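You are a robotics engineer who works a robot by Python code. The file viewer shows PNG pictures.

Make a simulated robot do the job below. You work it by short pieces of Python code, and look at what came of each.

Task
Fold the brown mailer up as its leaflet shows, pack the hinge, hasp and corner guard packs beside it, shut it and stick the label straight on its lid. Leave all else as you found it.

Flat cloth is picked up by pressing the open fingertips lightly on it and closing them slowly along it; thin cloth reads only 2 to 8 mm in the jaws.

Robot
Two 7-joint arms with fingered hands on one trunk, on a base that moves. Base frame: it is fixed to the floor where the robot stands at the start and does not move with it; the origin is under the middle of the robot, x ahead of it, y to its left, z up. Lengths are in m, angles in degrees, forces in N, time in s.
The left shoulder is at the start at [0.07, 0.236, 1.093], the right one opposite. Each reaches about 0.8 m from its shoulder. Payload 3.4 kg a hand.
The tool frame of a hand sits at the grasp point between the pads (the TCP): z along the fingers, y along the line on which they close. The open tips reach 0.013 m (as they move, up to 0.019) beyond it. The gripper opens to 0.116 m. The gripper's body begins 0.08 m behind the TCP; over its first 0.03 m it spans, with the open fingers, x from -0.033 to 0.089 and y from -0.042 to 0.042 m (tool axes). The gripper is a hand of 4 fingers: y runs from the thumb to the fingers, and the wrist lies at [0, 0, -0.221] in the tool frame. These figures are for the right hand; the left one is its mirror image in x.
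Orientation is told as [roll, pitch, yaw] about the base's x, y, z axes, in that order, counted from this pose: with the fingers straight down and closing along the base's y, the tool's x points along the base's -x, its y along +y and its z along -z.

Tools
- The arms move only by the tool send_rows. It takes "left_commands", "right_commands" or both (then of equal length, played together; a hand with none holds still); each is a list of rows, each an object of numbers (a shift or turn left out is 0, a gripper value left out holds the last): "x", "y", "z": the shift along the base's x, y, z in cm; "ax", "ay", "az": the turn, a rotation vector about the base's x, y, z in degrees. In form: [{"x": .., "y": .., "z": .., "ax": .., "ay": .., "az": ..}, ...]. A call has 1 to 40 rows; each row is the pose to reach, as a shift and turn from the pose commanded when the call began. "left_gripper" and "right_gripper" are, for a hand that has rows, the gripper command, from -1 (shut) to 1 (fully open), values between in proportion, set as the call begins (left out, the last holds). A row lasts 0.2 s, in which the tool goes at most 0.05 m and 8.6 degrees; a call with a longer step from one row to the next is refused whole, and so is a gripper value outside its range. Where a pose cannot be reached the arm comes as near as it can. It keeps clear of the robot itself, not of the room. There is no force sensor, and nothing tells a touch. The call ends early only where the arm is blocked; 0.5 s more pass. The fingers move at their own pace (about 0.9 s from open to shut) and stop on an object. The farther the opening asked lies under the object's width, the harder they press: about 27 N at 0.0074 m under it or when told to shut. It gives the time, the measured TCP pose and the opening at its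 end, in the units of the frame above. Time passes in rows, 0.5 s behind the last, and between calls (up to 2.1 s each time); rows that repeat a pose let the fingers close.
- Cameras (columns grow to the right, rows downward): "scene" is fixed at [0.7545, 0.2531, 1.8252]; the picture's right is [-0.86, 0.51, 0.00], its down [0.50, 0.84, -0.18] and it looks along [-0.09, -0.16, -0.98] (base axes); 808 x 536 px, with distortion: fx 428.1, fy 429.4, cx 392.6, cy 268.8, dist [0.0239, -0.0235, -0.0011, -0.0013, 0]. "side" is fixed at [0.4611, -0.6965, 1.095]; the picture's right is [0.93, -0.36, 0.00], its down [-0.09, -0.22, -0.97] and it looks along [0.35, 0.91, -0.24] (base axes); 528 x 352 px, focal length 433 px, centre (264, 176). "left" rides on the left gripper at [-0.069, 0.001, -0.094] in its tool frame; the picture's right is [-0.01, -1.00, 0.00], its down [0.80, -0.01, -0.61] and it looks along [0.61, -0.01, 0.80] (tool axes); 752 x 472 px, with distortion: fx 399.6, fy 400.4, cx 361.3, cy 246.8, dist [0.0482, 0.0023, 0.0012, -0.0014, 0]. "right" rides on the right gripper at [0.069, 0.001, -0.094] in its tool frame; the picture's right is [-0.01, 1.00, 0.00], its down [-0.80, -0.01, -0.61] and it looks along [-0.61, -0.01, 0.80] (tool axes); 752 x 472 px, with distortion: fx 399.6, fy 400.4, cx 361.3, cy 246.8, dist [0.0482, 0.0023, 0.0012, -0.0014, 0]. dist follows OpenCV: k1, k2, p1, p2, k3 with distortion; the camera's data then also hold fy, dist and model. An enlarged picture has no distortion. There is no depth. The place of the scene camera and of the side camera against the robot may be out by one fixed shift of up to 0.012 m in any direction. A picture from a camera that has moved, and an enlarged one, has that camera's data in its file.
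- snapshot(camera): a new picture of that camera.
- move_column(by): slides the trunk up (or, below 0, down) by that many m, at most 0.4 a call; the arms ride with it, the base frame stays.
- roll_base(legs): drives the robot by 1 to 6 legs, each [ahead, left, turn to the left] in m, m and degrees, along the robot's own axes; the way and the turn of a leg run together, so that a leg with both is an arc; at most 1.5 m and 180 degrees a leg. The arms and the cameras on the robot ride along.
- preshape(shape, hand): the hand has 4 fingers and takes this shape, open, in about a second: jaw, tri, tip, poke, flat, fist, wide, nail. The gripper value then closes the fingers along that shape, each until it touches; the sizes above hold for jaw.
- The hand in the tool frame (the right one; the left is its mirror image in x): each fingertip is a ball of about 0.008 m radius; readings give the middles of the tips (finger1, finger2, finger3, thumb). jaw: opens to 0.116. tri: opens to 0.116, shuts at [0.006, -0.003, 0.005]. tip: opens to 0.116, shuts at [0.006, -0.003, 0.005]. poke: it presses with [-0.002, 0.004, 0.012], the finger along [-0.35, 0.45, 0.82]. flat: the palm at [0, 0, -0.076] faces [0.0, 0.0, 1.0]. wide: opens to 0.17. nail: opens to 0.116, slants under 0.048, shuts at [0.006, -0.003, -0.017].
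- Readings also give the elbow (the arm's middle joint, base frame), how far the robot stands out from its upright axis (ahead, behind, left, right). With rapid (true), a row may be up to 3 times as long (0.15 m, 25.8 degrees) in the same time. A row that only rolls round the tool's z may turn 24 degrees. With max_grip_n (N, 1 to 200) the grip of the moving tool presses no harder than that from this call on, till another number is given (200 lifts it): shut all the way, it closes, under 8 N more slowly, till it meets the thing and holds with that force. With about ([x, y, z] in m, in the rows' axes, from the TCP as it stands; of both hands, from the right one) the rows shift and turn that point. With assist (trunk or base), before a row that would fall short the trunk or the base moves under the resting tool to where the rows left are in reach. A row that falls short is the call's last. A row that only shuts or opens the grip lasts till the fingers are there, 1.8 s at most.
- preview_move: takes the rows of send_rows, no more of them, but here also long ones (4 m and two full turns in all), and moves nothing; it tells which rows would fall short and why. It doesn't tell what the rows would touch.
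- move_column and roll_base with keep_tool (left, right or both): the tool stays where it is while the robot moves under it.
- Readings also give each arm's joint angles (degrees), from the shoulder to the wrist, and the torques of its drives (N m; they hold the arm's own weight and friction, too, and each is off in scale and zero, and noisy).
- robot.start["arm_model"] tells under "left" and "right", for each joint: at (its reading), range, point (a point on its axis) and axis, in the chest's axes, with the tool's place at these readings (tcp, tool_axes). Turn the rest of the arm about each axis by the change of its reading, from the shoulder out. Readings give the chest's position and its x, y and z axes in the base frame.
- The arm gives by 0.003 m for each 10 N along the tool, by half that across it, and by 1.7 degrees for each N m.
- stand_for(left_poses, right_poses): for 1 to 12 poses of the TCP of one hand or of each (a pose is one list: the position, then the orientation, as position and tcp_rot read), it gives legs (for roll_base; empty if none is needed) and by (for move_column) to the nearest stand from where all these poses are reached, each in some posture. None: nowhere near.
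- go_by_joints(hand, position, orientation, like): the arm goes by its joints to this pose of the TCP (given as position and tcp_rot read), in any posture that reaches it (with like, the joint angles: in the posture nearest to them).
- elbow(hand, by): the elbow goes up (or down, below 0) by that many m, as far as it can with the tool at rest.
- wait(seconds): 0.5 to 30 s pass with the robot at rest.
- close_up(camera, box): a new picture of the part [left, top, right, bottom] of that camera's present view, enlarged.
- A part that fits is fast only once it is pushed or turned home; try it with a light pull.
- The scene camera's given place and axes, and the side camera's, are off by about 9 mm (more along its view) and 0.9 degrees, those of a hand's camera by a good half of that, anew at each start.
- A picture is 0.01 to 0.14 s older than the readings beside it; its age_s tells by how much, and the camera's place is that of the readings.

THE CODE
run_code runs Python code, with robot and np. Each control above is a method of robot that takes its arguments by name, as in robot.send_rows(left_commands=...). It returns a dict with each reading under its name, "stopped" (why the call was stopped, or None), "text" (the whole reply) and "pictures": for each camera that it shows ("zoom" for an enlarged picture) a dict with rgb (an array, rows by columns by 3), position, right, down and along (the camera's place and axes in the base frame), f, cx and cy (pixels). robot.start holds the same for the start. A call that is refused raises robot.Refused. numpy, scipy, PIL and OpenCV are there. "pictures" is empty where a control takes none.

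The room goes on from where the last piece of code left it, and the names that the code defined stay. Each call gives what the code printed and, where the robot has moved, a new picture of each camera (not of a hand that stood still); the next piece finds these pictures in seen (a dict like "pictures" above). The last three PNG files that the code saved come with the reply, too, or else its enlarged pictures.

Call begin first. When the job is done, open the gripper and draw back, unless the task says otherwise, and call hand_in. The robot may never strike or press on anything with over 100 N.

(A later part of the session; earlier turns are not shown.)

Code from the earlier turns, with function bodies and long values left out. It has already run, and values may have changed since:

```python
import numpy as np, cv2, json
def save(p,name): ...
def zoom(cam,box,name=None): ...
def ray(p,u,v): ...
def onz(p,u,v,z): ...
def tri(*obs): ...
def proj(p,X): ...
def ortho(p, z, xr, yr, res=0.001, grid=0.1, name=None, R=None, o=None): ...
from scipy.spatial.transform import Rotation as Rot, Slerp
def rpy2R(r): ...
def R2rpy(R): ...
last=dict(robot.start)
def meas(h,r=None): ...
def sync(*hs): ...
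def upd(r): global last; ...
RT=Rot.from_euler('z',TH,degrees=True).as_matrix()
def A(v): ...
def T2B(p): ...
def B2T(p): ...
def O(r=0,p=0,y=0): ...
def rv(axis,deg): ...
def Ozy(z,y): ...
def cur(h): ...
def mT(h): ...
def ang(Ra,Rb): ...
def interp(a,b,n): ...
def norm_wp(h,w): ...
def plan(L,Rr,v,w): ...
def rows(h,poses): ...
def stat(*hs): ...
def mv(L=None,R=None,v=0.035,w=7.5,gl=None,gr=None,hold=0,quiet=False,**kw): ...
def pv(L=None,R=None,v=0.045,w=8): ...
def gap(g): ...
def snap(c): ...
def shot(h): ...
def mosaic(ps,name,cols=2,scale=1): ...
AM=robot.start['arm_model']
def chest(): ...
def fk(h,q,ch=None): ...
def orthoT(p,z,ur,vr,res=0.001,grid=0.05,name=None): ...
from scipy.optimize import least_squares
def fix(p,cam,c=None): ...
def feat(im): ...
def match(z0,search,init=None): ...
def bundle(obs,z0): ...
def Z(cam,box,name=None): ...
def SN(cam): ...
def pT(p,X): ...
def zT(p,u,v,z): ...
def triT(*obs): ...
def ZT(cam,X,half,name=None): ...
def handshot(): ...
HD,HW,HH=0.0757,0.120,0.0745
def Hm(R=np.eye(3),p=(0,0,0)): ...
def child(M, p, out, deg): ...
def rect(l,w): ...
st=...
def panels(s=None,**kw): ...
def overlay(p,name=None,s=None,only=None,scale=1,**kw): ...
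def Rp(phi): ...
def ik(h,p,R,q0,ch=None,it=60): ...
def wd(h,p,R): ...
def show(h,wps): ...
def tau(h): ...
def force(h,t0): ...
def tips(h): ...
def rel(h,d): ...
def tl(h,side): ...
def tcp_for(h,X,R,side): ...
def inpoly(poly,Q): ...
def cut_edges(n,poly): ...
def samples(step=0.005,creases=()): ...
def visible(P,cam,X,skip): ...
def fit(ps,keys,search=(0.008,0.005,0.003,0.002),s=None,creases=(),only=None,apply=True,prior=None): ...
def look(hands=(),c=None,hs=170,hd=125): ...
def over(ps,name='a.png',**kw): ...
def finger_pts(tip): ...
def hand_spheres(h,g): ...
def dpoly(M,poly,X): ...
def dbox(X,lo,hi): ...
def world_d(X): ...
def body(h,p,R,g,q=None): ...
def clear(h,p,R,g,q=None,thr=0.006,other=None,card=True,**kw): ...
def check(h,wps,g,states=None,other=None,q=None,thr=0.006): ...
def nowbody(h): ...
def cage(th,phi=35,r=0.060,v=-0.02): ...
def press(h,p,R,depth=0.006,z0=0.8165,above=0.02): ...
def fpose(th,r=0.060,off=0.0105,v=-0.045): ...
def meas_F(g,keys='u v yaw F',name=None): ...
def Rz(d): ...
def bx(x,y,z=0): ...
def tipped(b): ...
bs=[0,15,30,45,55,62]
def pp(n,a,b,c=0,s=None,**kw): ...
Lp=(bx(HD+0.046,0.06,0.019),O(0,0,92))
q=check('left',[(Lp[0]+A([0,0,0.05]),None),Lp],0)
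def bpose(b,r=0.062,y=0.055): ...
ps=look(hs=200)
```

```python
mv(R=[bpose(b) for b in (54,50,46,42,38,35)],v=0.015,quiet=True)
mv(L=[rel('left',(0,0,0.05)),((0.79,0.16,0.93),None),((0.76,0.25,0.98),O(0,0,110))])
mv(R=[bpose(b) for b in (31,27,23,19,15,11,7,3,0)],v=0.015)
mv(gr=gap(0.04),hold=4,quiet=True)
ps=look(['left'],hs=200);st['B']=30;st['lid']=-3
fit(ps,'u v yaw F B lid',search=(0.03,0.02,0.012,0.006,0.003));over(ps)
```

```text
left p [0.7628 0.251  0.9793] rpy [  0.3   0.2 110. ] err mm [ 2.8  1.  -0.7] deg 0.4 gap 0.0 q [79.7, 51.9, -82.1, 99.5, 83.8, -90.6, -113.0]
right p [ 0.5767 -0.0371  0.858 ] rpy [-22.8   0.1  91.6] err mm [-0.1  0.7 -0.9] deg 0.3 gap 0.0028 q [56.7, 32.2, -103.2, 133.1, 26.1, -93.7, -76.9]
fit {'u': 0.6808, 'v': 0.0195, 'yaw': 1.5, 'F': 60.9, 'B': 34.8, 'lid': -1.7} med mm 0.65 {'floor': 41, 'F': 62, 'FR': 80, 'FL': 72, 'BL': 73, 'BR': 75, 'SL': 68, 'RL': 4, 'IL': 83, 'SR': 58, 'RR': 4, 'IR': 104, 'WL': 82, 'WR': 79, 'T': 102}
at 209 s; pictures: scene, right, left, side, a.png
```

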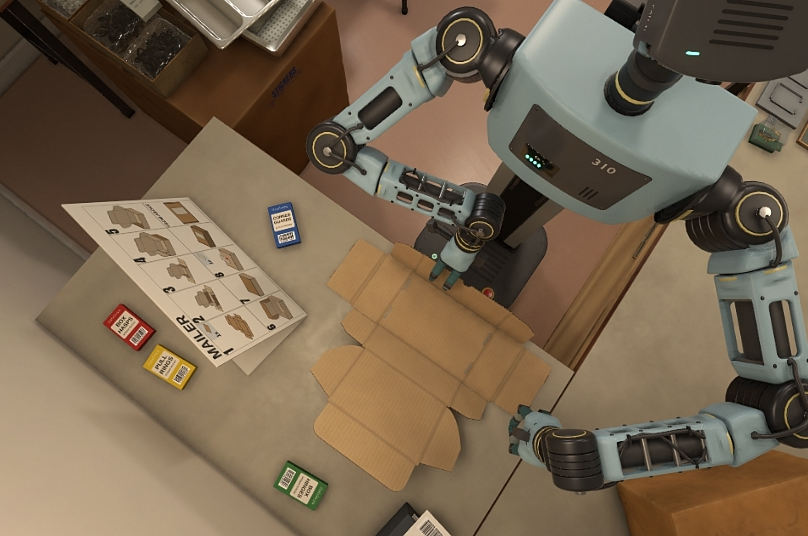

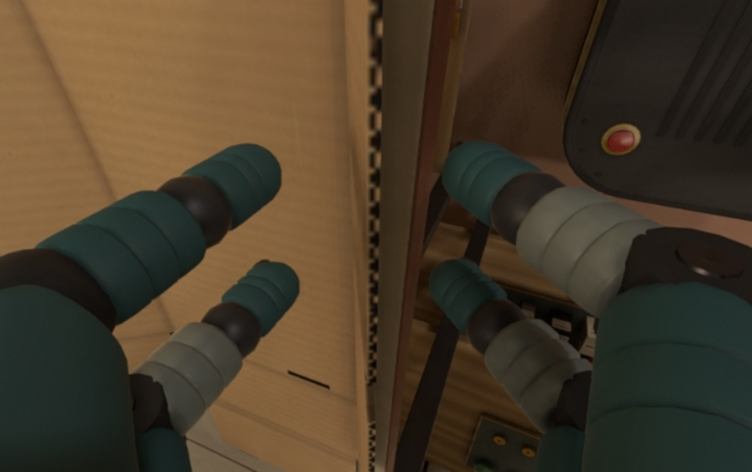

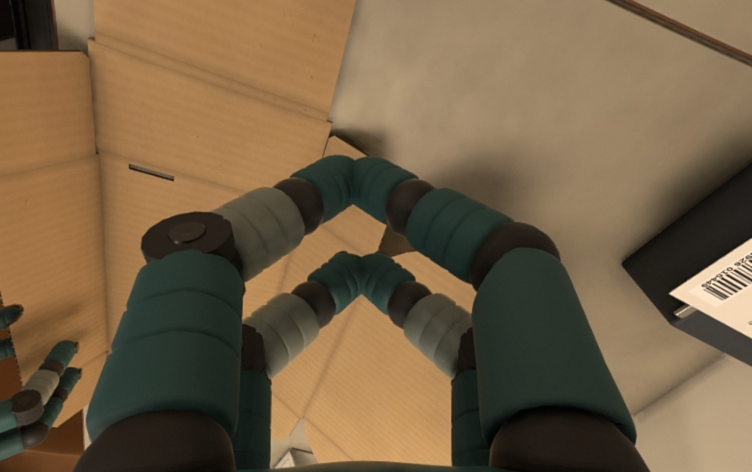

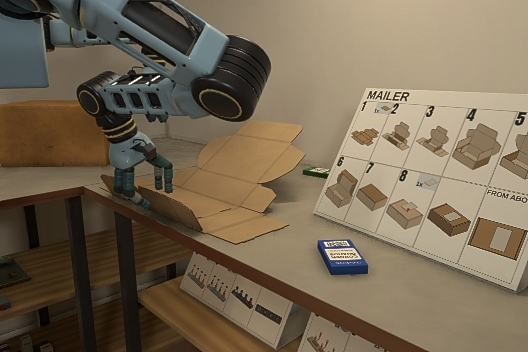

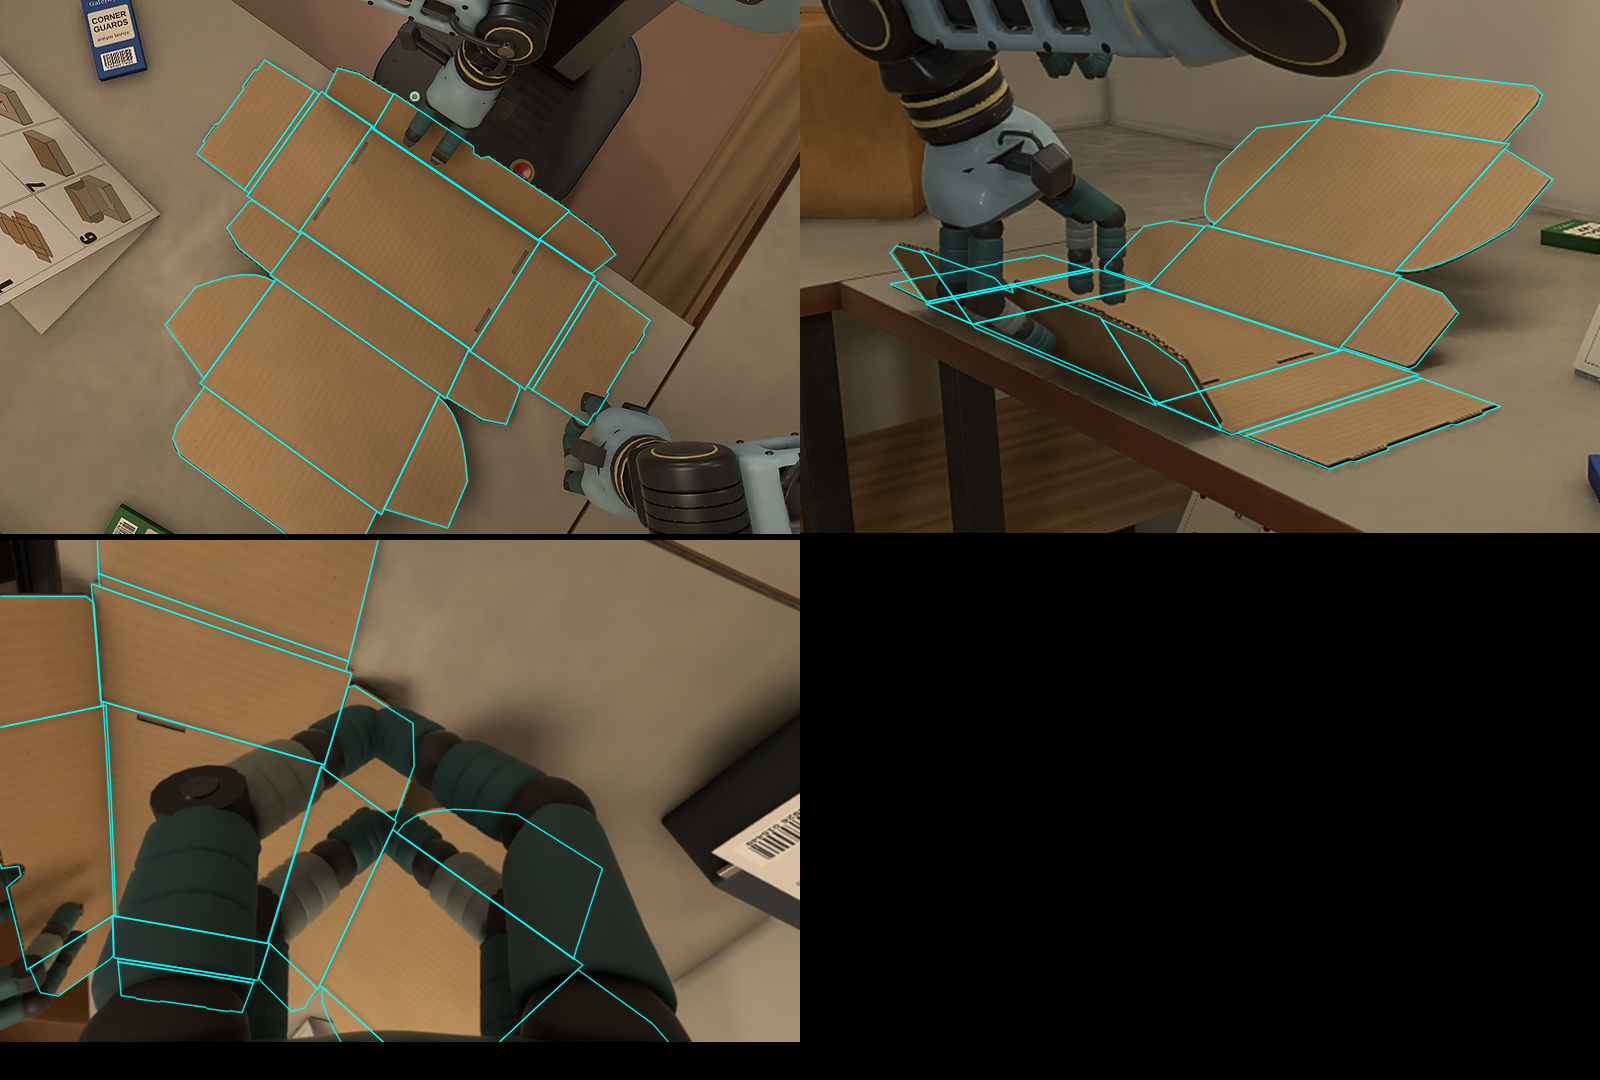

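```python
def pn(n,s=None,**kw): return panels(s,**kw)[n][0][:3,2]
def lidpose(B,l,g=0.04,zd=(0.2,-0.7,-0.65),x=0.055,y=0.128,off=0.0105,back=0):
    k=dict(B=B,lid=l);R=Ozy(zd,pn('lid',**k));X=pp('lid',x,y+back,-off,**k)
    return (X-R@A([0,-(g/2+0.008),0.005]),R)
def stand(h,X,R,g=0,zs=0.7987):
    C,r,nm=hand_spheres(h,g);Y=C@R.T;low=(Y[:,2]-r).min();t=R@A([0,0,0.005])
    return A([X[0]-t[0],X[1]-t[1],zs-low])
Rh=rv([1,0,0],35)@O(0,0,0);Hp=(stand('right',bx(-0.015,-0.075),Rh),Rh);print(Hp[0],Rh[:,2])
q=check('right',[(cur('right')[0]+A([-0.01,0,0.05]),None),((0.62,-0.08,0.94),O(10,0,45)),(Hp[0]+A([0,0,0.07]),Rh),Hp],0.02)
for B,l in ((60,0),(90,8),(105,10),(116,12)): print(B,clear('right',*Hp,0,q,thr=0.02,B=B,lid=l))
Bs=[(35,-2),(50,3),(70,8),(90,10),(105,10),(116,10)]
check('left',[((0.80,0.25,0.93),lidpose(35,-2)[1]),lidpose(35,-2,back=0.06,off=0.02),lidpose(35,-2,off=0.02)]+[lidpose(*b) for b in Bs],0.04,[{}]*3+[dict(B=b[0],lid=b[1]) for b in Bs],other=body('right',*Hp,0,q));
```

```text
[ 0.6677 -0.0587  0.8187] [ 0.      0.5736 -0.8192]
0 [ 0.567 -0.038  0.909] d 0.254 [  60   31  -98  140   33 -101  -76]  []
1 [ 0.62 -0.08  0.94] d 0.331 [ 54  43 -67 122  76 -96 -62]  []
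2 [ 0.668 -0.059  0.889] d 0.364 [ 35  51 -57 114  79 -63 -42]  []
3 [ 0.668 -0.059  0.819] d 0.4 [ 31  47 -61 104  76 -56 -50]  ['nail2-table:-2', 'tip2-floor:-3']
60 ['nail2-table:3', 'nail2-floor:-0', 'mid2-SR:13']
90 ['nail2-table:3', 'nail2-floor:-0', 'mid2-SR:13']
105 ['nail2-table:3', 'nail2-floor:-0', 'mid2-SR:13', 'palm-lid:10', 'wrist-WR:-15']
116 ['nail2-table:3', 'nail2-floor:-0', 'mid2-SR:13', 'palm-lid:-14', 'neck-WR:-36']
0 [0.8  0.25 0.93] d 0.466 [  54   63  -69   85  123  -54 -119]  ['wrist-carton:6']
1 [0.853 0.198 0.871] d 0.521 [  55   43  -71   63  120  -53 -124]  ['fore-carton:9']
2 [0.855 0.138 0.871] d 0.514 [  56   39  -75   67  116  -48 -116]  ['prox2-WL:-11']
3 [0.849 0.138 0.879] d 0.506 [  57   41  -75   70  115  -47 -114]  ['prox2-WL:-11']
4 [0.818 0.141 0.903] d 0.469 [  56   49  -74   84  111  -46 -130]  ['tip2-lid:4', 'prox2-WL:-10']
5 [0.772 0.147 0.922] d 0.42 [  53   58  -72   99  107  -43 -145]  ['tip2-lid:2', 'prox2-WL:-10']
6 [0.726 0.151 0.924] d 0.377 [  49   66  -72  110  105  -39 -158]  ['tip2-lid:2', 'prox2-WL:-5']
7 [0.693 0.154 0.916] d 0.353 [  46   71  -73  117  103  -35 -168]  ['tip2-lid:2', 'tip3-WL:1']
8 [0.671 0.156 0.905] d 0.34 [  14   67  -41  121   90  -42 -172] IKERR 0.005 ['tip2-lid:2', 'tip3-WL:1']
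at 209 s; pictures: none, as the robot has not moved
```

```python
def rod(a,t):
    x,y,z=a;K=np.array([[0,-z,y],[z,0,-x],[-y,x,0]]);return np.eye(3)+np.sin(t)*K+(1-np.cos(t))*(K@K)
_AM={h:(A(AM[h]['point']),A(AM[h]['axis'])/np.linalg.norm(A(AM[h]['axis']),axis=1)[:,None],A(AM[h]['at']),A(AM[h]['tcp']),A(AM[h]['tool_axes']).T) for h in AM}
def fk(h,q,ch=None):
    P_,X_,at,tc,ta=_AM[h];Rr=np.eye(3);t=np.zeros(3);pts=np.zeros((7,3));axs=np.zeros((7,3));d=np.radians(A(q)-at)
    for i in range(7):
        p=Rr@P_[i]+t;a=Rr@X_[i];pts[i]=p;axs[i]=a;Q=rod(a,d[i]);t=Q@(t-p)+p;Rr=Q@Rr
    c,C=ch or chest();C=RT.T@C;c=RT.T@c
    return C@(Rr@tc+t)+c,C@Rr@ta,pts@C.T+c,axs@C.T
def opt(h,X,loc,Rg,g,state={},q0=None,touch=(),other=None,wr=0.4,wq=0.15,margin=0.006,free=None,extra=None,verbose=True,card=True,wm=0.03):
    """put tool point loc at X; touch: panel names the fingertips may touch; free: (3,k) directions in which X may slide, with ranges"""
    C,r,nm=hand_spheres(h,g);PN=panels(**state) if card else {};ch=chest();lo,hi=A(AM[h]['range']).T
    lo=lo+A([8,8,8,25,8,0,10]);hi=hi-A([8,8,8,8,8,0,10]);lo[5],hi[5]=-108,108
    istip=A([n.startswith(('tip','nail')) for n in nm]+[0]*7)>0;ismid=A([n.startswith('mid') for n in nm]+[0]*7)>0
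    rr=np.r_[r,[0.042]*6,0.06];al=np.linspace(0.15,1,7)[:,None]
    q0=np.clip(A(last[h+'_joint angles'] if q0 is None else q0),lo+.1,hi-.1)
    qs,_=ik(h,A(X)-Rg@A(loc),Rg,q0);qs=np.clip(qs,lo+.1,hi-.1)
    near={n:v for n,v in PN.items()}
    def f(q):
        p,R,pts,_=fk(h,q,ch);Y=np.vstack([C@R.T+p,pts[5]+(pts[3]-pts[5])*al]);e=p+R@A(loc)-A(X)
        if free is not None:
            for dv,lim in free: s_=e@dv;e=e-dv*s_+dv*(s_-np.clip(s_,*lim)+0.03*s_)
        out=[e/0.0005,Rot.from_matrix(R@Rg.T).as_rotvec()*wr*3,np.radians(q-q0)*wq*3,[np.radians(q[2]+88)*3]]
        for n,d in world_d(Y).items():
            m=np.where(istip,-0.002 if 'floor' in touch else 0.004,0.007) if n=='table' else wm
            out.append(np.maximum(0,m-(d-rr))/(0.001 if n=='table' else 0.004))
        for n,(M,poly) in near.items():
            m=np.where(istip,-0.0005,np.where(ismid,0.001,margin)) if n in touch else np.where(rr>0.03,2*margin,margin)
            out.append(np.maximum(0,m-(dpoly(M,poly,Y)-0.0015-rr))/0.001)
        if other is not None: out.append(np.maximum(0,0.03-((np.linalg.norm(Y[:,None]-other[0][None],axis=2)-other[1][None]).min(1)-rr))/0.003)
        if extra: out.append(extra(p,R))
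        return np.concatenate(out)
    s=least_squares(f,qs,bounds=(lo,hi),max_nfev=40,x_scale=5,diff_step=None);p,R=fk(h,s.x,ch)[:2]
    U,_,Vt=np.linalg.svd(R);R=U@Vt
    if verbose: print(h[0],p.round(3),'z',R[:,2].round(2),'y',R[:,1].round(2),s.x.round(0).astype(int),'c%.0f'%s.cost,'miss %.0f'%(1000*np.linalg.norm(p+R@A(loc)-X)),clear(h,p,R,g,s.x,margin*0.7,other,card,**state))
    return (p,R),s.x
def tipl(g,side,x=0): return A([x,side*(g/2+0.008),0.005])
Rg=Ozy((0.45,0.55,-0.65),(-0.7,0.7,0.1))
Hp,qH=opt('right',bx(-0.025,-0.06,0.0125),tipl(0,0),Rg,0,dict(B=118,lid=12),touch=['floor'],free=[(A([0,0,1]),(-0.002,0.004))],extra=lambda p,R:[R[2,0]*30])
oth=body('right',*Hp,0,qH);q=None;Lw=[]
for B,l in Bs:
    k=dict(B=B,lid=l);M=panels(**k)['lid'][0]
    Rg=Ozy((0.3,-0.7,-0.55),M[:3,2]) if q is None else Lw[-1][1]
    P_,q=opt('left',pp('lid',0.06,0.135,-0.0105,**k),tipl(0.04,-1),Rg,0.04,k,q0=q,touch=['WL','lid'],other=oth,wr=0.3,extra=lambda p,R:[(R[:,0]@M[:3,2])*5]);Lw.append(P_)
```

```text
r [ 0.656 -0.044  0.818] z [ 0.32  0.6  -0.73] y [0.28 0.67 0.68] [ 41  56 -87 117  38 -28   8] c12 miss 5 ['nail3-table:3', 'nail3-floor:-1', 'prox3-F:3']
l [0.858 0.152 0.888] z [ 0.59 -0.79 -0.14] y [-0.32 -0.4   0.86] [  27   40  -49   72  156  -32 -144] c3 miss 0 ['wrist-carton:29', 'mid2-WL:1']
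l [0.825 0.151 0.914] z [ 0.55 -0.84 -0.04] y [-0.62 -0.44  0.66] [  17   39  -37   79  150  -39 -162] c5 miss 0 ['wrist-carton:28', 'mid3-WL:0']
l [0.775 0.15  0.93 ] z [ 0.4  -0.9  -0.19] y [-0.87 -0.43  0.22] [   5   36  -17   92  114  -52 -162] c10 miss 1 ['wrist-carton:27', 'mid3-WL:-0']
l [0.725 0.163 0.933] z [ 0.01 -0.67 -0.74] y [-0.99  0.11 -0.11] [  50   60  -65  102  106  -60 -162] c1 miss 0 ['tip2-WL:-1']
l [0.691 0.164 0.927] z [-0.   -0.61 -0.8 ] y [-0.97  0.2  -0.15] [  67   66  -87  111  106  -52 -162] c0 miss 0 ['tip3-WL:0']
l [0.668 0.166 0.917] z [-0.01 -0.55 -0.83] y [-0.94  0.3  -0.18] [  67   68  -88  116  100  -53 -162] c0 miss 0 ['nail2-lid:4', 'tip3-WL:0']
at 209 s; pictures: none, as the robot has not moved
```

```python
Rg=Ozy((0.3,0.62,-0.72),(0.2,0.7,0.68))
Hp,qH=opt('right',bx(-0.015,-0.068,0.0125),tipl(0,0),Rg,0,dict(B=116,lid=12),touch=['floor'],free=[(A([0,0,1]),(-0.002,0.004))],extra=lambda p,R:[R[2,0]*30])
oth=body('right',*Hp,0,qH)
for x,y in ((0.085,0.158),(0.065,0.15)):
  q=None;Lw=[]
  for B,l in Bs:
    k=dict(B=B,lid=l);M=panels(**k)['lid'][0]
    Rg=Ozy((0.3,-0.65,-0.7),M[:3,2]) if q is None else Lw[-1][1]
    P_,q=opt('left',pp('lid',x,y,-0.0105,**k),tipl(0.03,-1),Rg,0.03,k,q0=q,touch=['WL','lid'],other=oth,wr=0.6,extra=lambda p,R:[(R[:,0]@M[:3,2])*5]);Lw.append(P_)
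```

```text
r [ 0.666 -0.051  0.818] z [ 0.39  0.44 -0.81] y [0.53 0.61 0.59] [ 33  52 -77 120  28 -46  28] c1 miss 4 ['nail3-table:2', 'nail3-floor:-1']
l [0.877 0.176 0.895] z [ 0.07 -0.84 -0.54] y [-0.58 -0.48  0.66] [  64   27  -78   31  139  -72 -141] c1 miss 0 ['fore-carton:30', 'mid3-WL:0']
l [0.841 0.179 0.929] z [ 0.01 -0.85 -0.53] y [-0.82 -0.32  0.48] [  68   41  -88   55  146  -67 -154] c0 miss 0 ['fore-carton:30', 'tip3-WL:-0']
l [0.783 0.182 0.955] z [-0.01 -0.79 -0.61] y [-0.97 -0.14  0.19] [  70   55  -87   82  135  -60 -162] c0 miss 0 ['tip3-WL:-1']
l [0.725 0.184 0.96 ] z [-0.02 -0.68 -0.74] y [-1.    0.05 -0.02] [  72   65  -88  102  120  -57 -162] c0 miss 0 ['tip3-WL:-0']
l [0.685 0.186 0.951] z [-0.02 -0.6  -0.8 ] y [-0.97  0.19 -0.12] [  72   70  -88  113  110  -56 -162] c0 miss 0 ['tip3-WL:-0']
l [0.657 0.187 0.939] z [-0.01 -0.54 -0.84] y [-0.94  0.29 -0.17] [  70   73  -88  120  102  -56 -162] c0 miss 0 ['tip3-WL:0']
l [0.865 0.168 0.887] z [ 0.66 -0.73 -0.17] y [-0.25 -0.43  0.87] [  24   41  -47   76  155  -26 -142] c5 miss 0 ['wrist-carton:29', 'mid2-WL:0']
l [0.832 0.167 0.915] z [ 0.62 -0.78 -0.05] y [-0.56 -0.48  0.68] [  14   41  -35   82  153  -33 -162] c5 miss 0 ['wrist-carton:28', 'mid3-WL:0']
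l [0.779 0.167 0.93 ] z [ 0.36 -0.79 -0.5 ] y [-0.91 -0.41 -0.01] [  48   65  -73  101  127  -29 -161] c2 miss 0 ['wrist-carton:30', 'tip3-WL:1']
l [0.728 0.17  0.934] z [ 0.35 -0.73 -0.59] y [-0.93 -0.23 -0.27] [  59   74  -87  115  113  -23 -162] c0 miss 0 ['tip3-WL:-1']
l [0.693 0.172 0.925] z [ 0.36 -0.69 -0.63] y [-0.9  -0.08 -0.43] [  56   79  -88  123   98  -20 -162] c0 miss 0 ['tip3-WL:-0']
l [0.669 0.174 0.914] z [ 0.36 -0.67 -0.65] y [-0.86  0.03 -0.51] [  53   81  -88  127   87  -19 -162] c0 miss 0 ['tip3-WL:0']
at 209 s; pictures: none, as the robot has not moved
```

```python
q=A([64,27,-78,31,139,-72,39]);Lw=[];Lq=[]
Bs=[(35,-2),(45,2),(55,5),(65,8),(75,9),(85,10),(95,10),(105,10),(115,10),(122,10)]
for B,l in Bs:
    k=dict(B=B,lid=l);M=panels(**k)['lid'][0]
    Rg=Ozy((0.12,-0.82,-0.54),-M[:3,2]) if not Lw else Lw[-1][1]
    P_,q=opt('left',pp('lid',0.085,0.157,-0.0105,**k),tipl(0.03,1),Rg,0.03,k,q0=q,touch=['WL','lid'],other=oth,wr=0.6,extra=lambda p,R:[(R[:,0]@M[:3,2])*8]);Lw.append(P_);Lq.append(q)
Wr=[(cur('right')[0]+A([0.0,0,0.04]),None),((0.63,-0.08,0.94),O(10,0,45)),(Hp[0]+A([0,0,0.08]),Hp[1]),(Hp[0]+A([0,0,0.012]),None)]
check('right',Wr,0.02);pv(R=Wr)
```

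```text
l [0.877 0.176 0.895] z [ 0.07 -0.86 -0.51] y [ 0.58  0.45 -0.68] [ 66  25 -88  27 151 -73  35] c0 miss 0 ['fore-carton:30', 'mid1-WL:1']
l [0.853 0.178 0.92 ] z [-0.01 -0.86 -0.51] y [ 0.77  0.32 -0.55] [ 68  33 -88  41 148 -73  26] c0 miss 0 ['fore-carton:30', 'tip1-WL:0']
l [0.826 0.18  0.938] z [-0.04 -0.86 -0.5 ] y [ 0.89  0.2  -0.42] [ 69  42 -88  55 147 -71  18] c0 miss 0 ['fore-carton:30', 'tip1-WL:0']
l [0.797 0.182 0.951] z [-0.05 -0.87 -0.5 ] y [ 0.96  0.09 -0.27] [ 68  50 -88  68 147 -67   9] c0 miss 0 ['fore-carton:30', 'tip1-WL:0']
l [0.769 0.184 0.958] z [-0.1  -0.84 -0.53] y [ 0.99 -0.02 -0.15] [ 69  54 -88  77 143 -67   3] c0 miss 0 ['wrist-carton:30', 'tip1-WL:0']
l [0.74  0.186 0.96 ] z [-0.12 -0.82 -0.56] y [ 0.99 -0.13 -0.03] [ 69  59 -88  86 140 -65  -2] c0 miss 0 ['wrist-carton:30', 'tip1-WL:0']
l [0.712 0.187 0.957] z [-0.13 -0.79 -0.6 ] y [ 0.97 -0.22  0.08] [ 69  64 -88  94 136 -63  -6] c0 miss 0 ['wrist-carton:32', 'tip1-WL:0']
l [0.686 0.188 0.949] z [-0.13 -0.76 -0.64] y [ 0.94 -0.31  0.17] [ 68  68 -88 101 131 -60 -10] c0 miss 0 ['tip1-WL:0']
l [0.661 0.189 0.938] z [-0.12 -0.72 -0.69] y [ 0.88 -0.39  0.25] [ 66  72 -88 109 125 -57 -13] c0 miss 0 ['tip1-WL:0']
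l [0.645 0.19  0.927] z [-0.1  -0.68 -0.72] y [ 0.84 -0.45  0.31] [ 64  74 -88 113 119 -54 -15] c0 miss 0 ['tip1-WL:0']
0 [ 0.577 -0.038  0.899] d 0.264 [ 60  32 -98 138  32 -98 -77]  []
1 [ 0.63 -0.08  0.94] d 0.341 [ 56  42 -68 120  76 -96 -63]  []
2 [ 0.666 -0.051  0.898] d 0.291 [ 26  52 -58 132  37 -60  20]  []
3 [ 0.666 -0.051  0.83 ] d 0.332 [ 21  50 -62 122  30 -51  18]  ['nail3-floor:5']
every row is in reach
right fingertips at the last pose, as now bent (base frame): [[0.622, 0.243, 0.841], [0.658, 0.232, 0.841], [0.644, 0.189, 0.81], [0.608, 0.2, 0.808]]
at 209 s; pictures: scene, side
```

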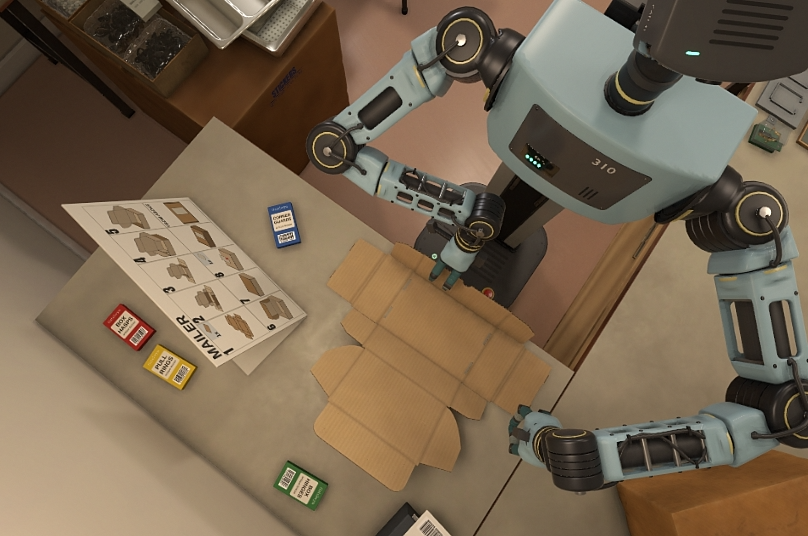

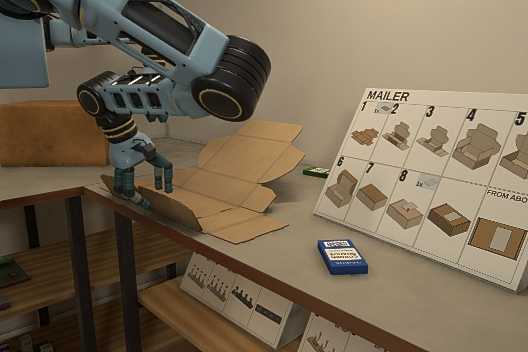

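```python
mv(R=Wr[:2],quiet=True);mv(R=Wr[2],gr=-1,quiet=True);mv(R=Wr[3],hold=2,quiet=True,max_grip_n=200)
def lower(h,step=0.002,maxd=0.03,f=8,d=(0,0,-1),thr=0.004):
    d=A(d);e0=(mT(h)[0]-cur(h)[0])@d;t0=tau(h)
    for i in range(int(maxd/step)):
        mv(**{h[0].upper():rel(h,d*step)},quiet=True)
        e=(mT(h)[0]-cur(h)[0])@d-e0;F=force(h,t0)
        if -e>thr: break
    print('lowered',i+1,'at',mT(h)[0],'lag %.1f'%(-e*1000),'F',F.round(1))
lower('right',0.003,thr=0.005)
k=dict(B=35,lid=-2);M=panels(**k)['lid'][0]
pre,qp=opt('left',pp('lid',0.085,0.193,-0.017,**k),tipl(0.03,1),Lw[0][1],0.03,k,q0=Lq[0],wr=0.6)
Wl=[((0.78,0.25,0.99),O(0,0,180)),((0.80,0.25,0.99),O(0,0,250)),(pre[0]+A([-0.02,0.005,0.07]),pre[1]),(pre[0]+A([0,0.003,0.03]),pre[1]),pre,(Lw[0][0]-M[:3,2]*0.006,Lw[0][1])]
check('left',Wl,0.03);pv(L=Wl+Lw)
```

```text
lowered 7 at [ 0.664  -0.0521  0.815 ] lag 7.3 F [-3.7 -9.3 23.7]
l [0.879 0.209 0.889] z [ 0.07 -0.77 -0.63] y [ 0.56  0.55 -0.61] [ 68  27 -88  27 143 -73  39] c0 miss 0 ['fore-carton:30']
0 [0.78 0.25 0.99] d 0.44 [ 80  48 -80  93  83 -93 -46]  []
1 [0.8  0.25 0.99] d 0.46 [ 79  45 -78  87  82 -93  21]  []
2 [0.859 0.214 0.959] d 0.536 [ 60  41 -60  56 118 -75  59]  []
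3 [0.879 0.212 0.919] d 0.565 [ 62  31 -61  37 117 -77  49]  ['nail0-WL:4']
4 [0.879 0.209 0.889] d 0.575 [ 62  25 -61  27 117 -77  42]  ['fore-carton:27']
5 [0.88  0.176 0.89 ] d 0.582 [ 63  16 -58  11 122 -81  33]  []
left hand would fall short: row 3, 4, 5, 6, 7, 8, 9, 10 (row 3: joint 7 at its end (1 is at the shoulder); short by 0.022 m and 81.0 degrees; another posture of the arm reaches the last pose; with assist the robot looks for a place from which the rows are in reach)
left fingertips at the last pose, as now bent (base frame): [[0.522, 0.411, 0.938], [0.53, 0.439, 0.914], [0.521, 0.44, 0.911], [0.513, 0.412, 0.936]]
at 219 s; pictures: scene, right, side
```

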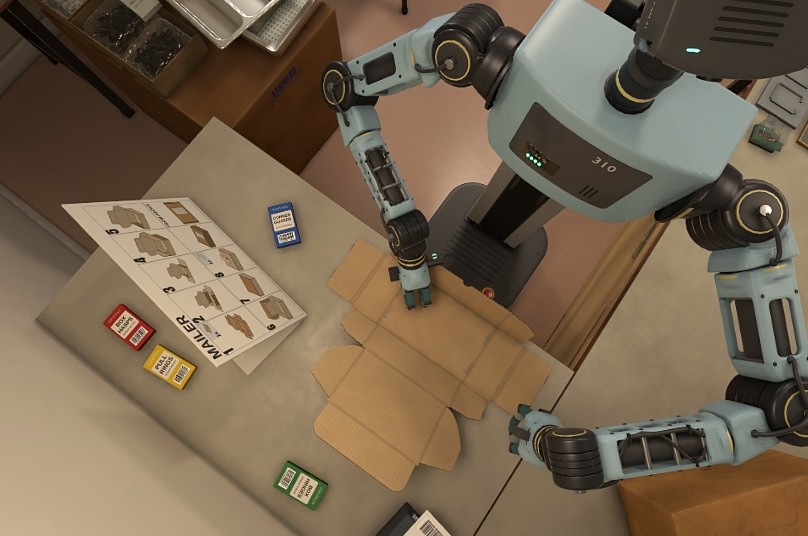

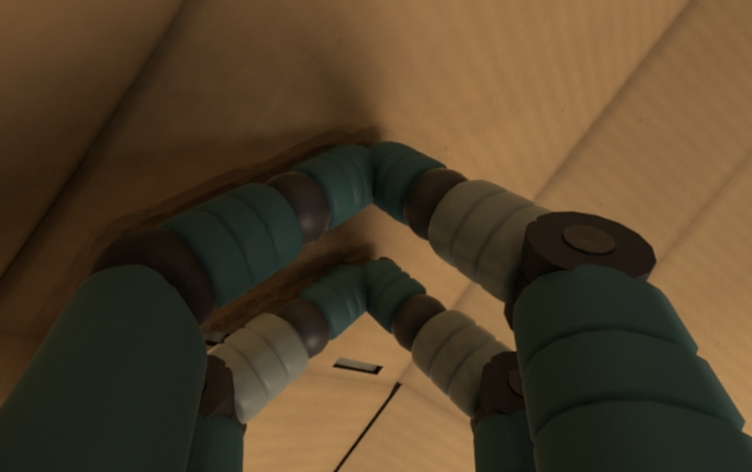

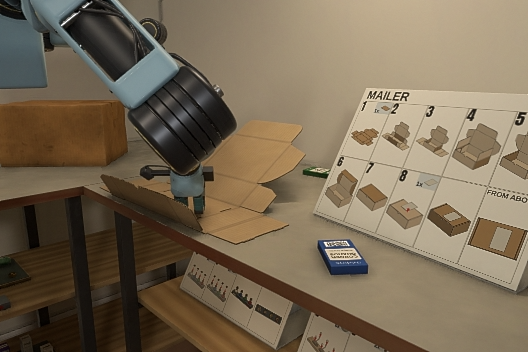

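```python
mv(R=(Hp[0]+A([0,0,0.015]),Hp[1]),quiet=True)
upd(robot.roll_base(legs=[[0.025,-0.01,0]],keep_tool='right'));sync();print(B2T(list(last['robot x, y, heading'][:2])+[0]),last['chest position'])
mv(R=(Hp[0]+A([0,0,0.005]),Hp[1]),hold=1,quiet=True);lower('right',0.003,thr=0.004)
mv(L=Wl[:2],gl=gap(0.03))
check('left',Wl[2:],0.03);pv(L=Wl[2:]+Lw)
```

```text
[0.2983 0.008  0.    ] [0.2719, 0.127, 1.2306]
lowered 4 at [ 0.6673 -0.0506  0.8146] lag 4.6 F [-0.7 -4.2 13.2]
left p [0.7998 0.2513 0.9917] rpy [  -0.2   -0.2 -109.8] err mm [-0.2  1.3  1.7] deg 0.3 gap 0.0296 q [77.8, 50.3, -76.9, 95.2, 82.8, -94.5, 23.9]
0 [0.859 0.214 0.959] d 0.514 [ 58  48 -62  67 121 -72  60]  []
1 [0.879 0.212 0.919] d 0.543 [ 58  40 -63  52 120 -73  53]  ['fore-carton:33', 'nail0-WL:4']
2 [0.879 0.209 0.889] d 0.553 [ 56  37 -63  47 120 -72  48]  ['fore-carton:16']
3 [0.88  0.176 0.89 ] d 0.56 [ 54  32 -60  42 125 -73  43]  ['fore-carton:14']
every row is in reach
left fingertips at the last pose, as now bent (base frame): [[0.538, 0.409, 0.943], [0.548, 0.436, 0.919], [0.505, 0.44, 0.905], [0.495, 0.412, 0.928]]
at 229 s; pictures: scene, left, side
```

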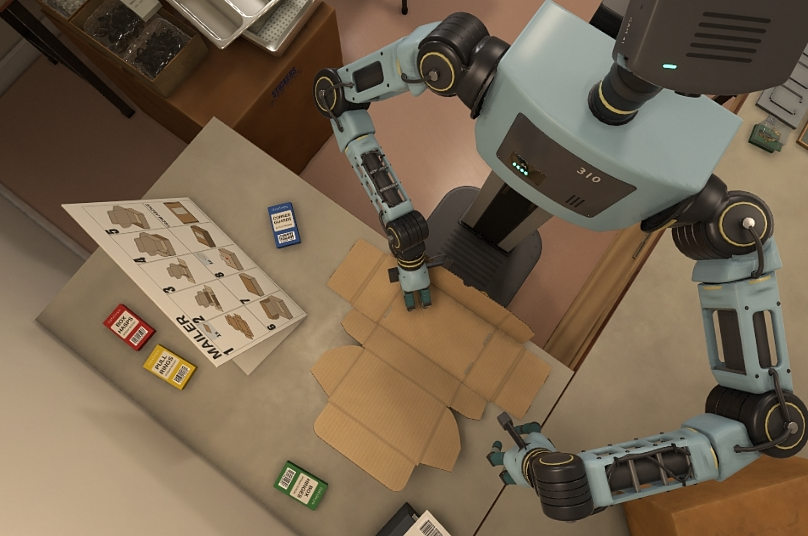

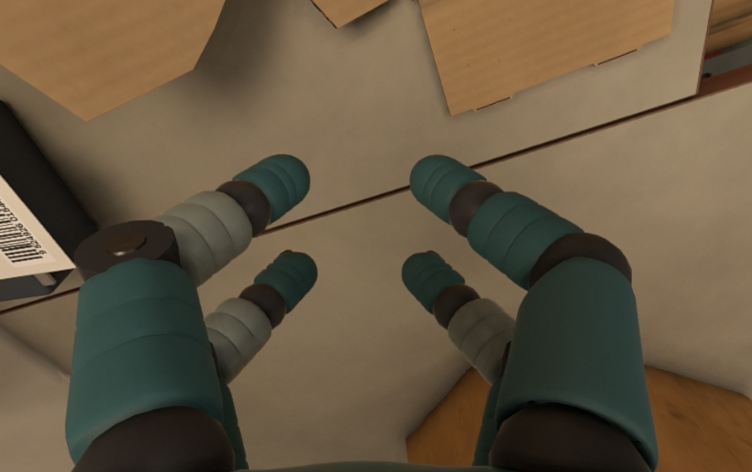

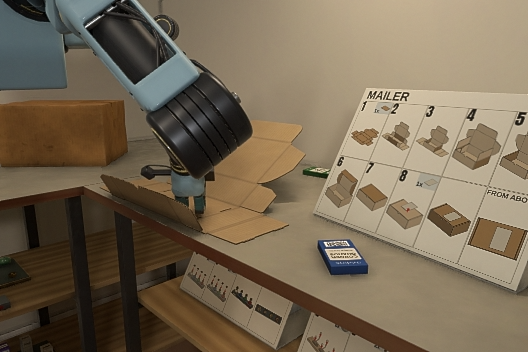

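```python
def nowclear(h,thr=0.006,**k): print(h,'clear',clear(h,*mT(h),last[h+'_fingertips'],last[h+'_joint angles'],thr=thr,**k))
mv(L=Wl[2]);nowclear('left')
ps=look(['left'],hs=200);fit(ps,'u v yaw F B lid',search=(0.008,0.005,0.003))
upd(robot.elbow(hand='left',by=0.04));stat('left')
mv(L=(Wl[3][0]+A([0,0.005,0]),Wl[3][1]),v=0.015);nowclear('left')
mv(L=Wl[4],v=0.01);nowclear('left')
```

```text
left p [0.8594 0.2137 0.959 ] rpy [-44.5 -28.5 -20.6] err mm [ 0.1 -0.4  0.1] deg 0.2 gap 0.0296 q [58.5, 48.9, -62.8, 67.6, 121.2, -71.0, 60.7]
left clear []
fit {'u': 0.6801, 'v': 0.0193, 'yaw': 1.5, 'F': 62.6, 'B': 34.3, 'lid': -1.1} med mm 0.69 {'floor': 42, 'F': 47, 'FR': 52, 'FL': 73, 'BL': 60, 'BR': 84, 'SL': 60, 'RL': 4, 'IL': 100, 'SR': 57, 'RR': 4, 'IR': 129, 'WL': 51, 'WR': 81, 'T': 90}
left p [0.8593 0.2137 0.959 ] rpy [-44.6 -28.6 -20.5] err mm [-0.  -0.4  0.1] deg 0.2 gap 0.0296 q [73.6, 51.5, -88.7, 67.6, 138.4, -63.9, 54.3]
left p [0.8796 0.2162 0.9191] rpy [-44.7 -28.4 -20.5] err mm [ 0.2 -0.9  0.2] deg 0.4 gap 0.0296 q [69.3, 42.9, -87.0, 52.6, 139.4, -67.1, 47.1]
left clear []
left p [0.878  0.2068 0.8885] rpy [-44.5 -28.5 -20.6] err mm [-1.4 -2.4 -0.4] deg 0.2 gap 0.0296 q [66.0, 39.5, -86.1, 48.3, 139.2, -65.9, 44.1]
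left clear ['fore-carton:24']
at 236 s; pictures: scene, left, side, 306_zoom.png, 308_zoom.png
```

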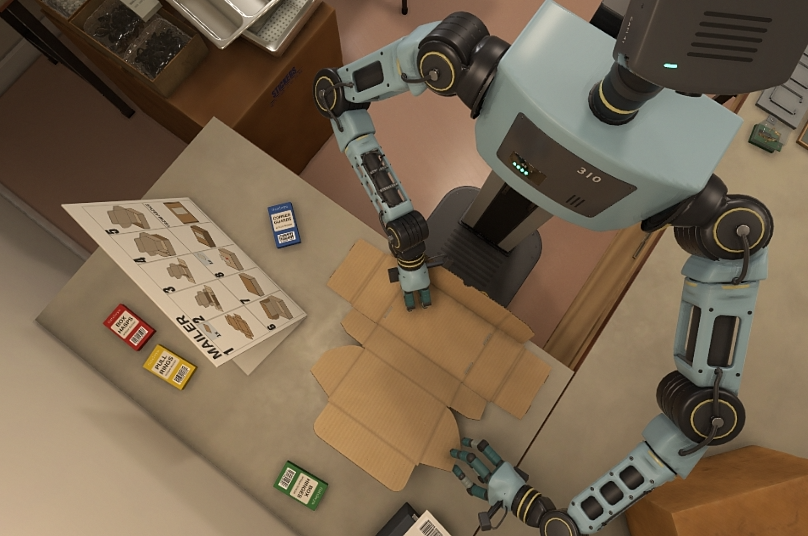

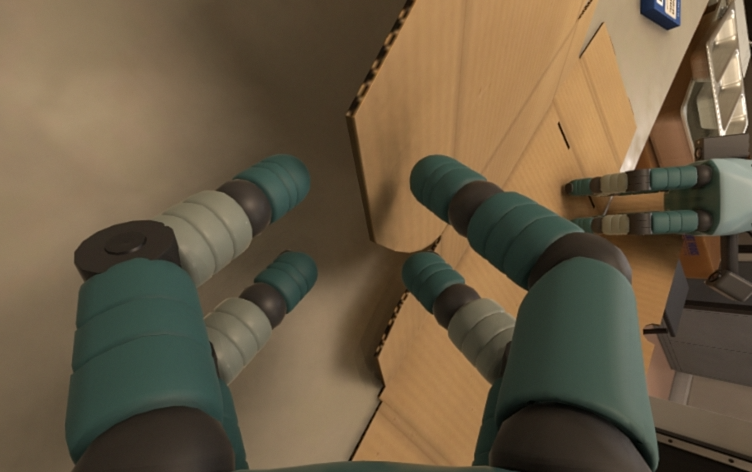

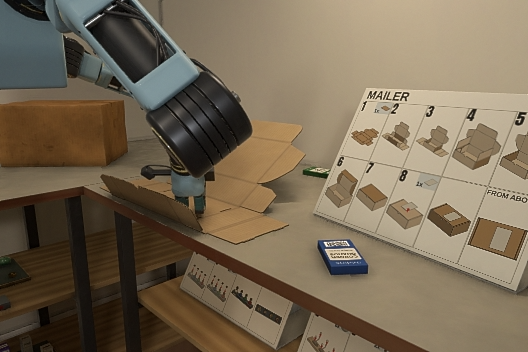

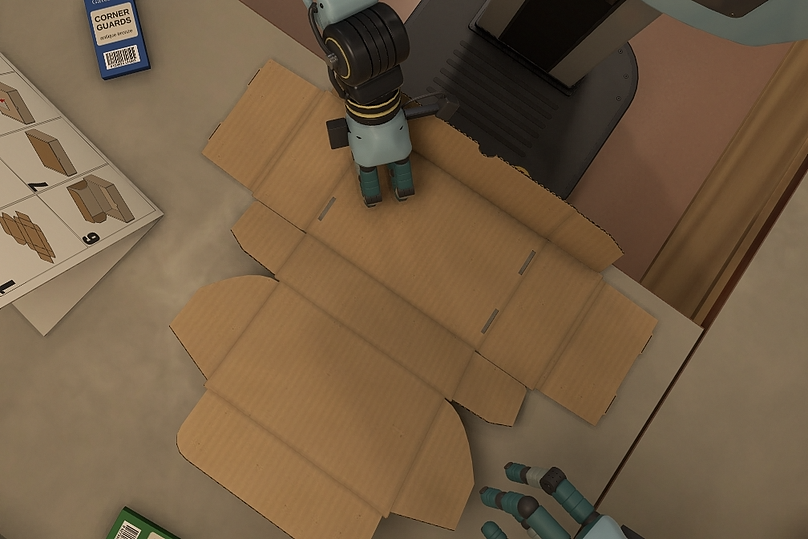

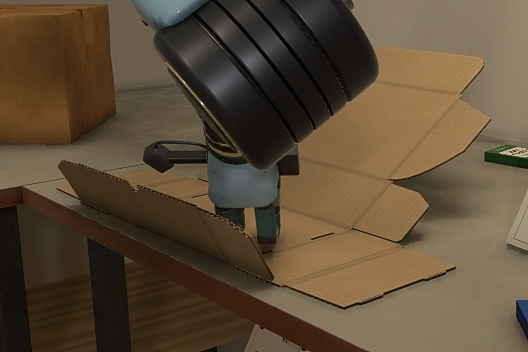

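```python
_hs=hand_spheres
def hand_spheres(h,g):
    C,r,nm=_hs(h,g);m=1 if h=='right' else -1
    return np.vstack([C,[-m*0.04,0,-0.118]]),np.r_[r,0.017],nm+['bump']
mv(L=Wl[5],v=0.008,quiet=True);nowclear('left')
mv(L=Lw[:7],v=0.015,w=4)
ps=look(['left'],hs=200);st.update(B=95,lid=10,WL=8)
fit(ps,'u v yaw B lid WL T',search=(0.015,0.01,0.005,0.003));over(ps);nowclear('right',0.02)
```

```text
left clear ['fore-carton:17', 'tip1-WL:5']
left p [0.7137 0.1863 0.9579] rpy [   7.2  -53.  -108.4] err mm [ 1.3 -0.6  0.9] deg 0.2 gap 0.0295 q [51.6, 67.7, -68.7, 99.4, 128.7, -65.9, -2.7]
fit {'u': 0.6796, 'v': 0.0196, 'yaw': 1.8, 'B': 93.6, 'lid': 7.6, 'WL': 5.8, 'T': 0.0} med mm 0.50 {'floor': 23, 'F': 68, 'FR': 49, 'FL': 72, 'BL': 58, 'BR': 62, 'SL': 46, 'RL': 4, 'IL': 74, 'SR': 51, 'RR': 4, 'IR': 102, 'WL': 64, 'WR': 59, 'T': 61}
right clear ['nail3-table:4', 'nail3-floor:1', 'prox3-F:10', 'palm-FR:15', 'prox2-SR:10']
at 242 s; pictures: scene, left, side, a.png
```

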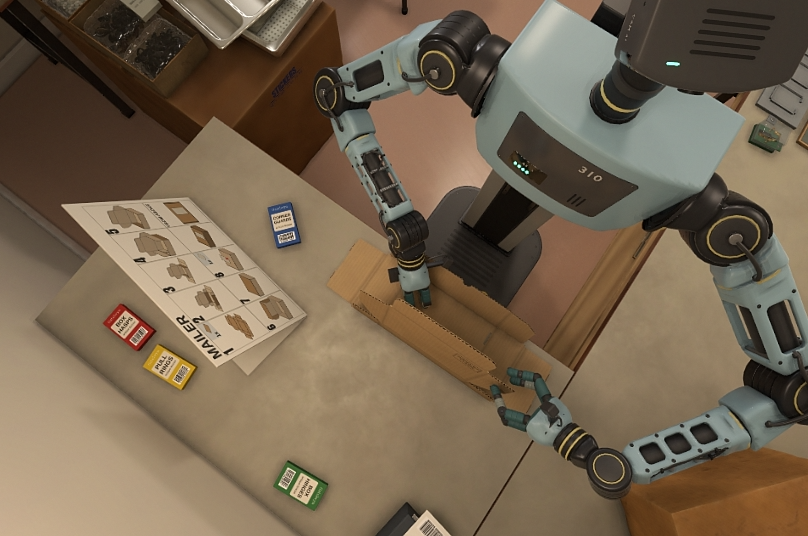

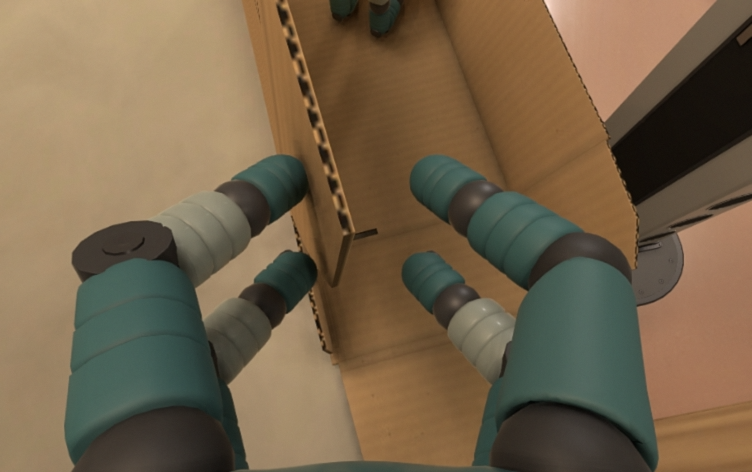

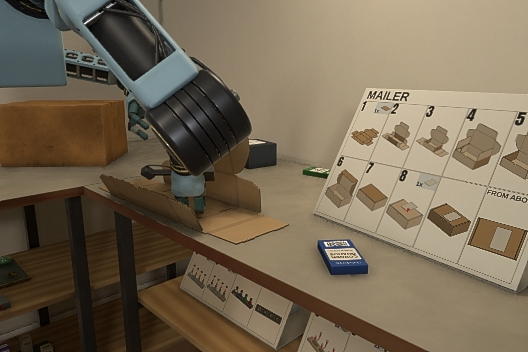

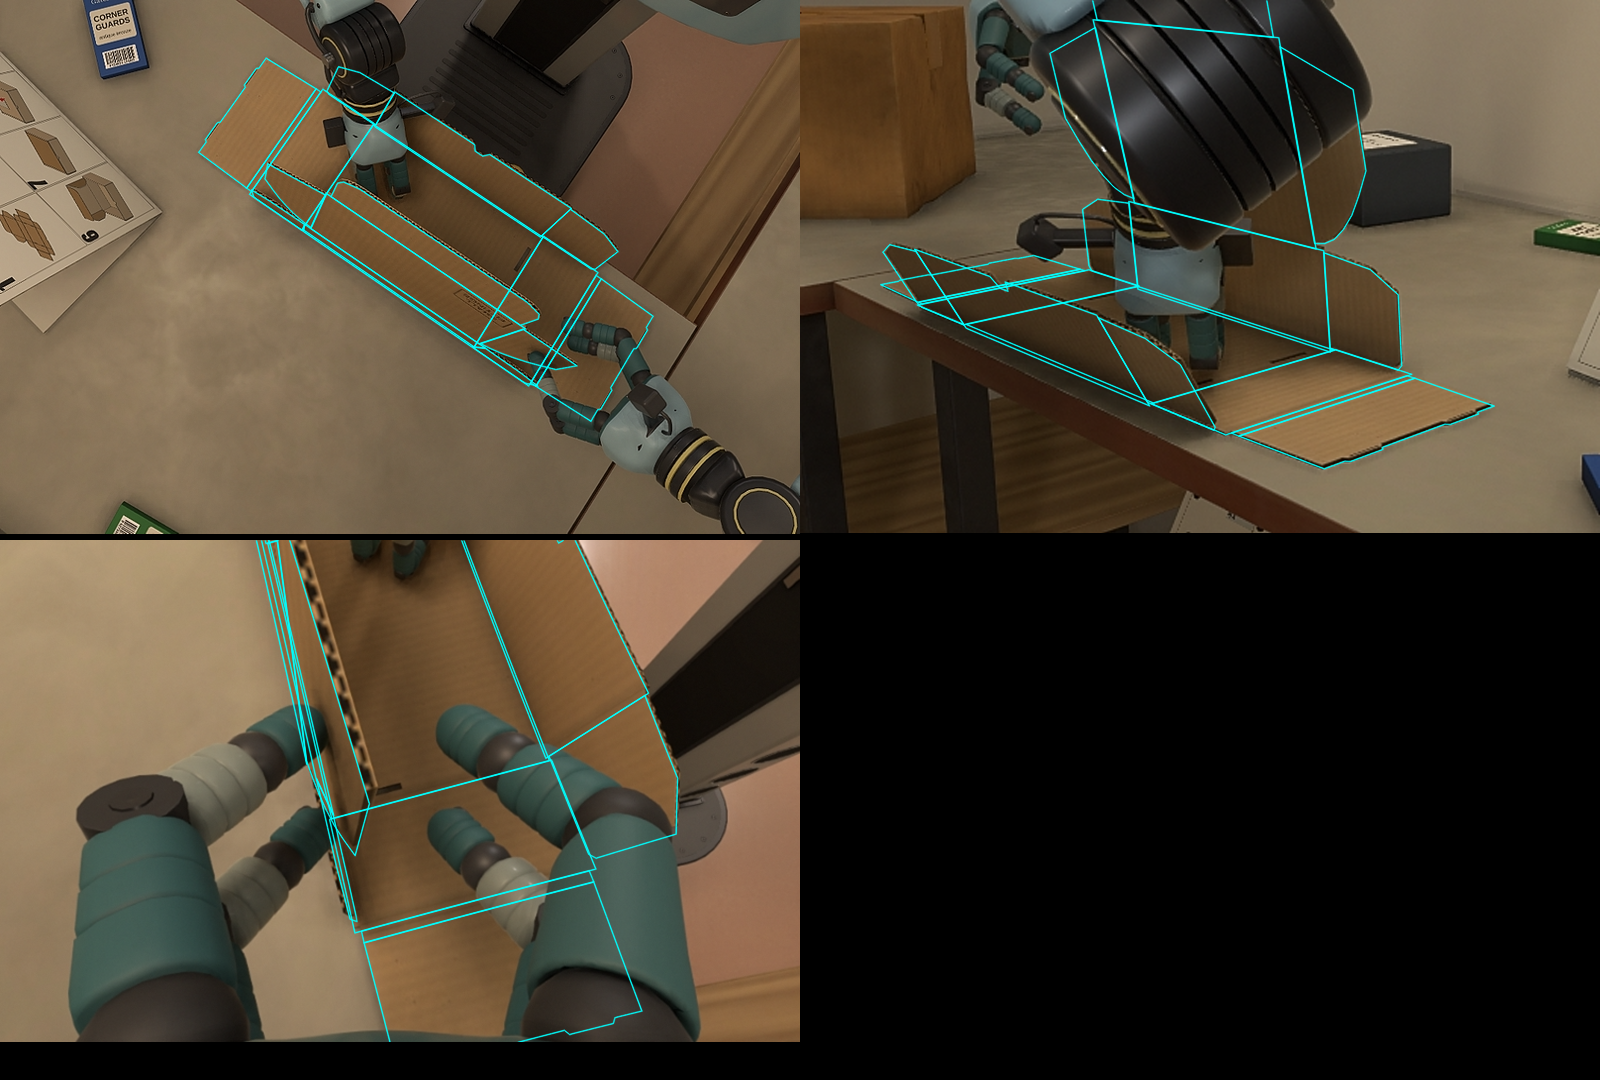

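```python
def between(a,b,t): return interp(a,b,100)[max(0,min(99,int(t*100)-1))]
nowclear('right',0.02,B=112,lid=8)
mv(L=[Lw[7],between(Lw[7],Lw[8],0.5)],v=0.012,w=4,quiet=True)
upd(robot.wait(seconds=15))
ps=look(['left'],hs=200);st.update(B=110,lid=6,WL=5)
fit(ps,'u v yaw B lid WL',search=(0.015,0.01,0.005,0.003))
mv(L=[Lw[7],Lw[6],between(Lw[5],Lw[6],0.1)],v=0.01,w=4,hold=4,quiet=True)
ps=look(['left'],hs=200);st.update(B=90,lid=3,WL=2)
fit(ps,'u v yaw B lid WL',search=(0.02,0.01,0.005,0.003));over(ps)
```

```text
right clear ['nail3-table:4', 'nail3-floor:1', 'prox3-F:10', 'palm-FR:15', 'prox2-SR:10']
fit {'u': 0.6798, 'v': 0.0195, 'yaw': 1.8, 'B': 111.1, 'lid': 5.7, 'WL': 3.5} med mm 0.57 {'F': 58, 'FR': 48, 'FL': 66, 'BL': 56, 'BR': 60, 'SL': 47, 'RL': 4, 'IL': 76, 'SR': 44, 'RR': 4, 'IR': 102, 'WL': 95, 'WR': 56, 'T': 60, 'floor': 14}
fit {'u': 0.6797, 'v': 0.0197, 'yaw': 1.9, 'B': 87.5, 'lid': 4.5, 'WL': 5.4} med mm 0.64 {'floor': 37, 'F': 75, 'FR': 51, 'FL': 69, 'SL': 42, 'RL': 4, 'IL': 89, 'SR': 49, 'RR': 4, 'IR': 102, 'T': 56, 'BL': 18, 'BR': 34, 'WL': 10, 'WR': 28}
at 261 s; pictures: scene, left, side, a.png
```

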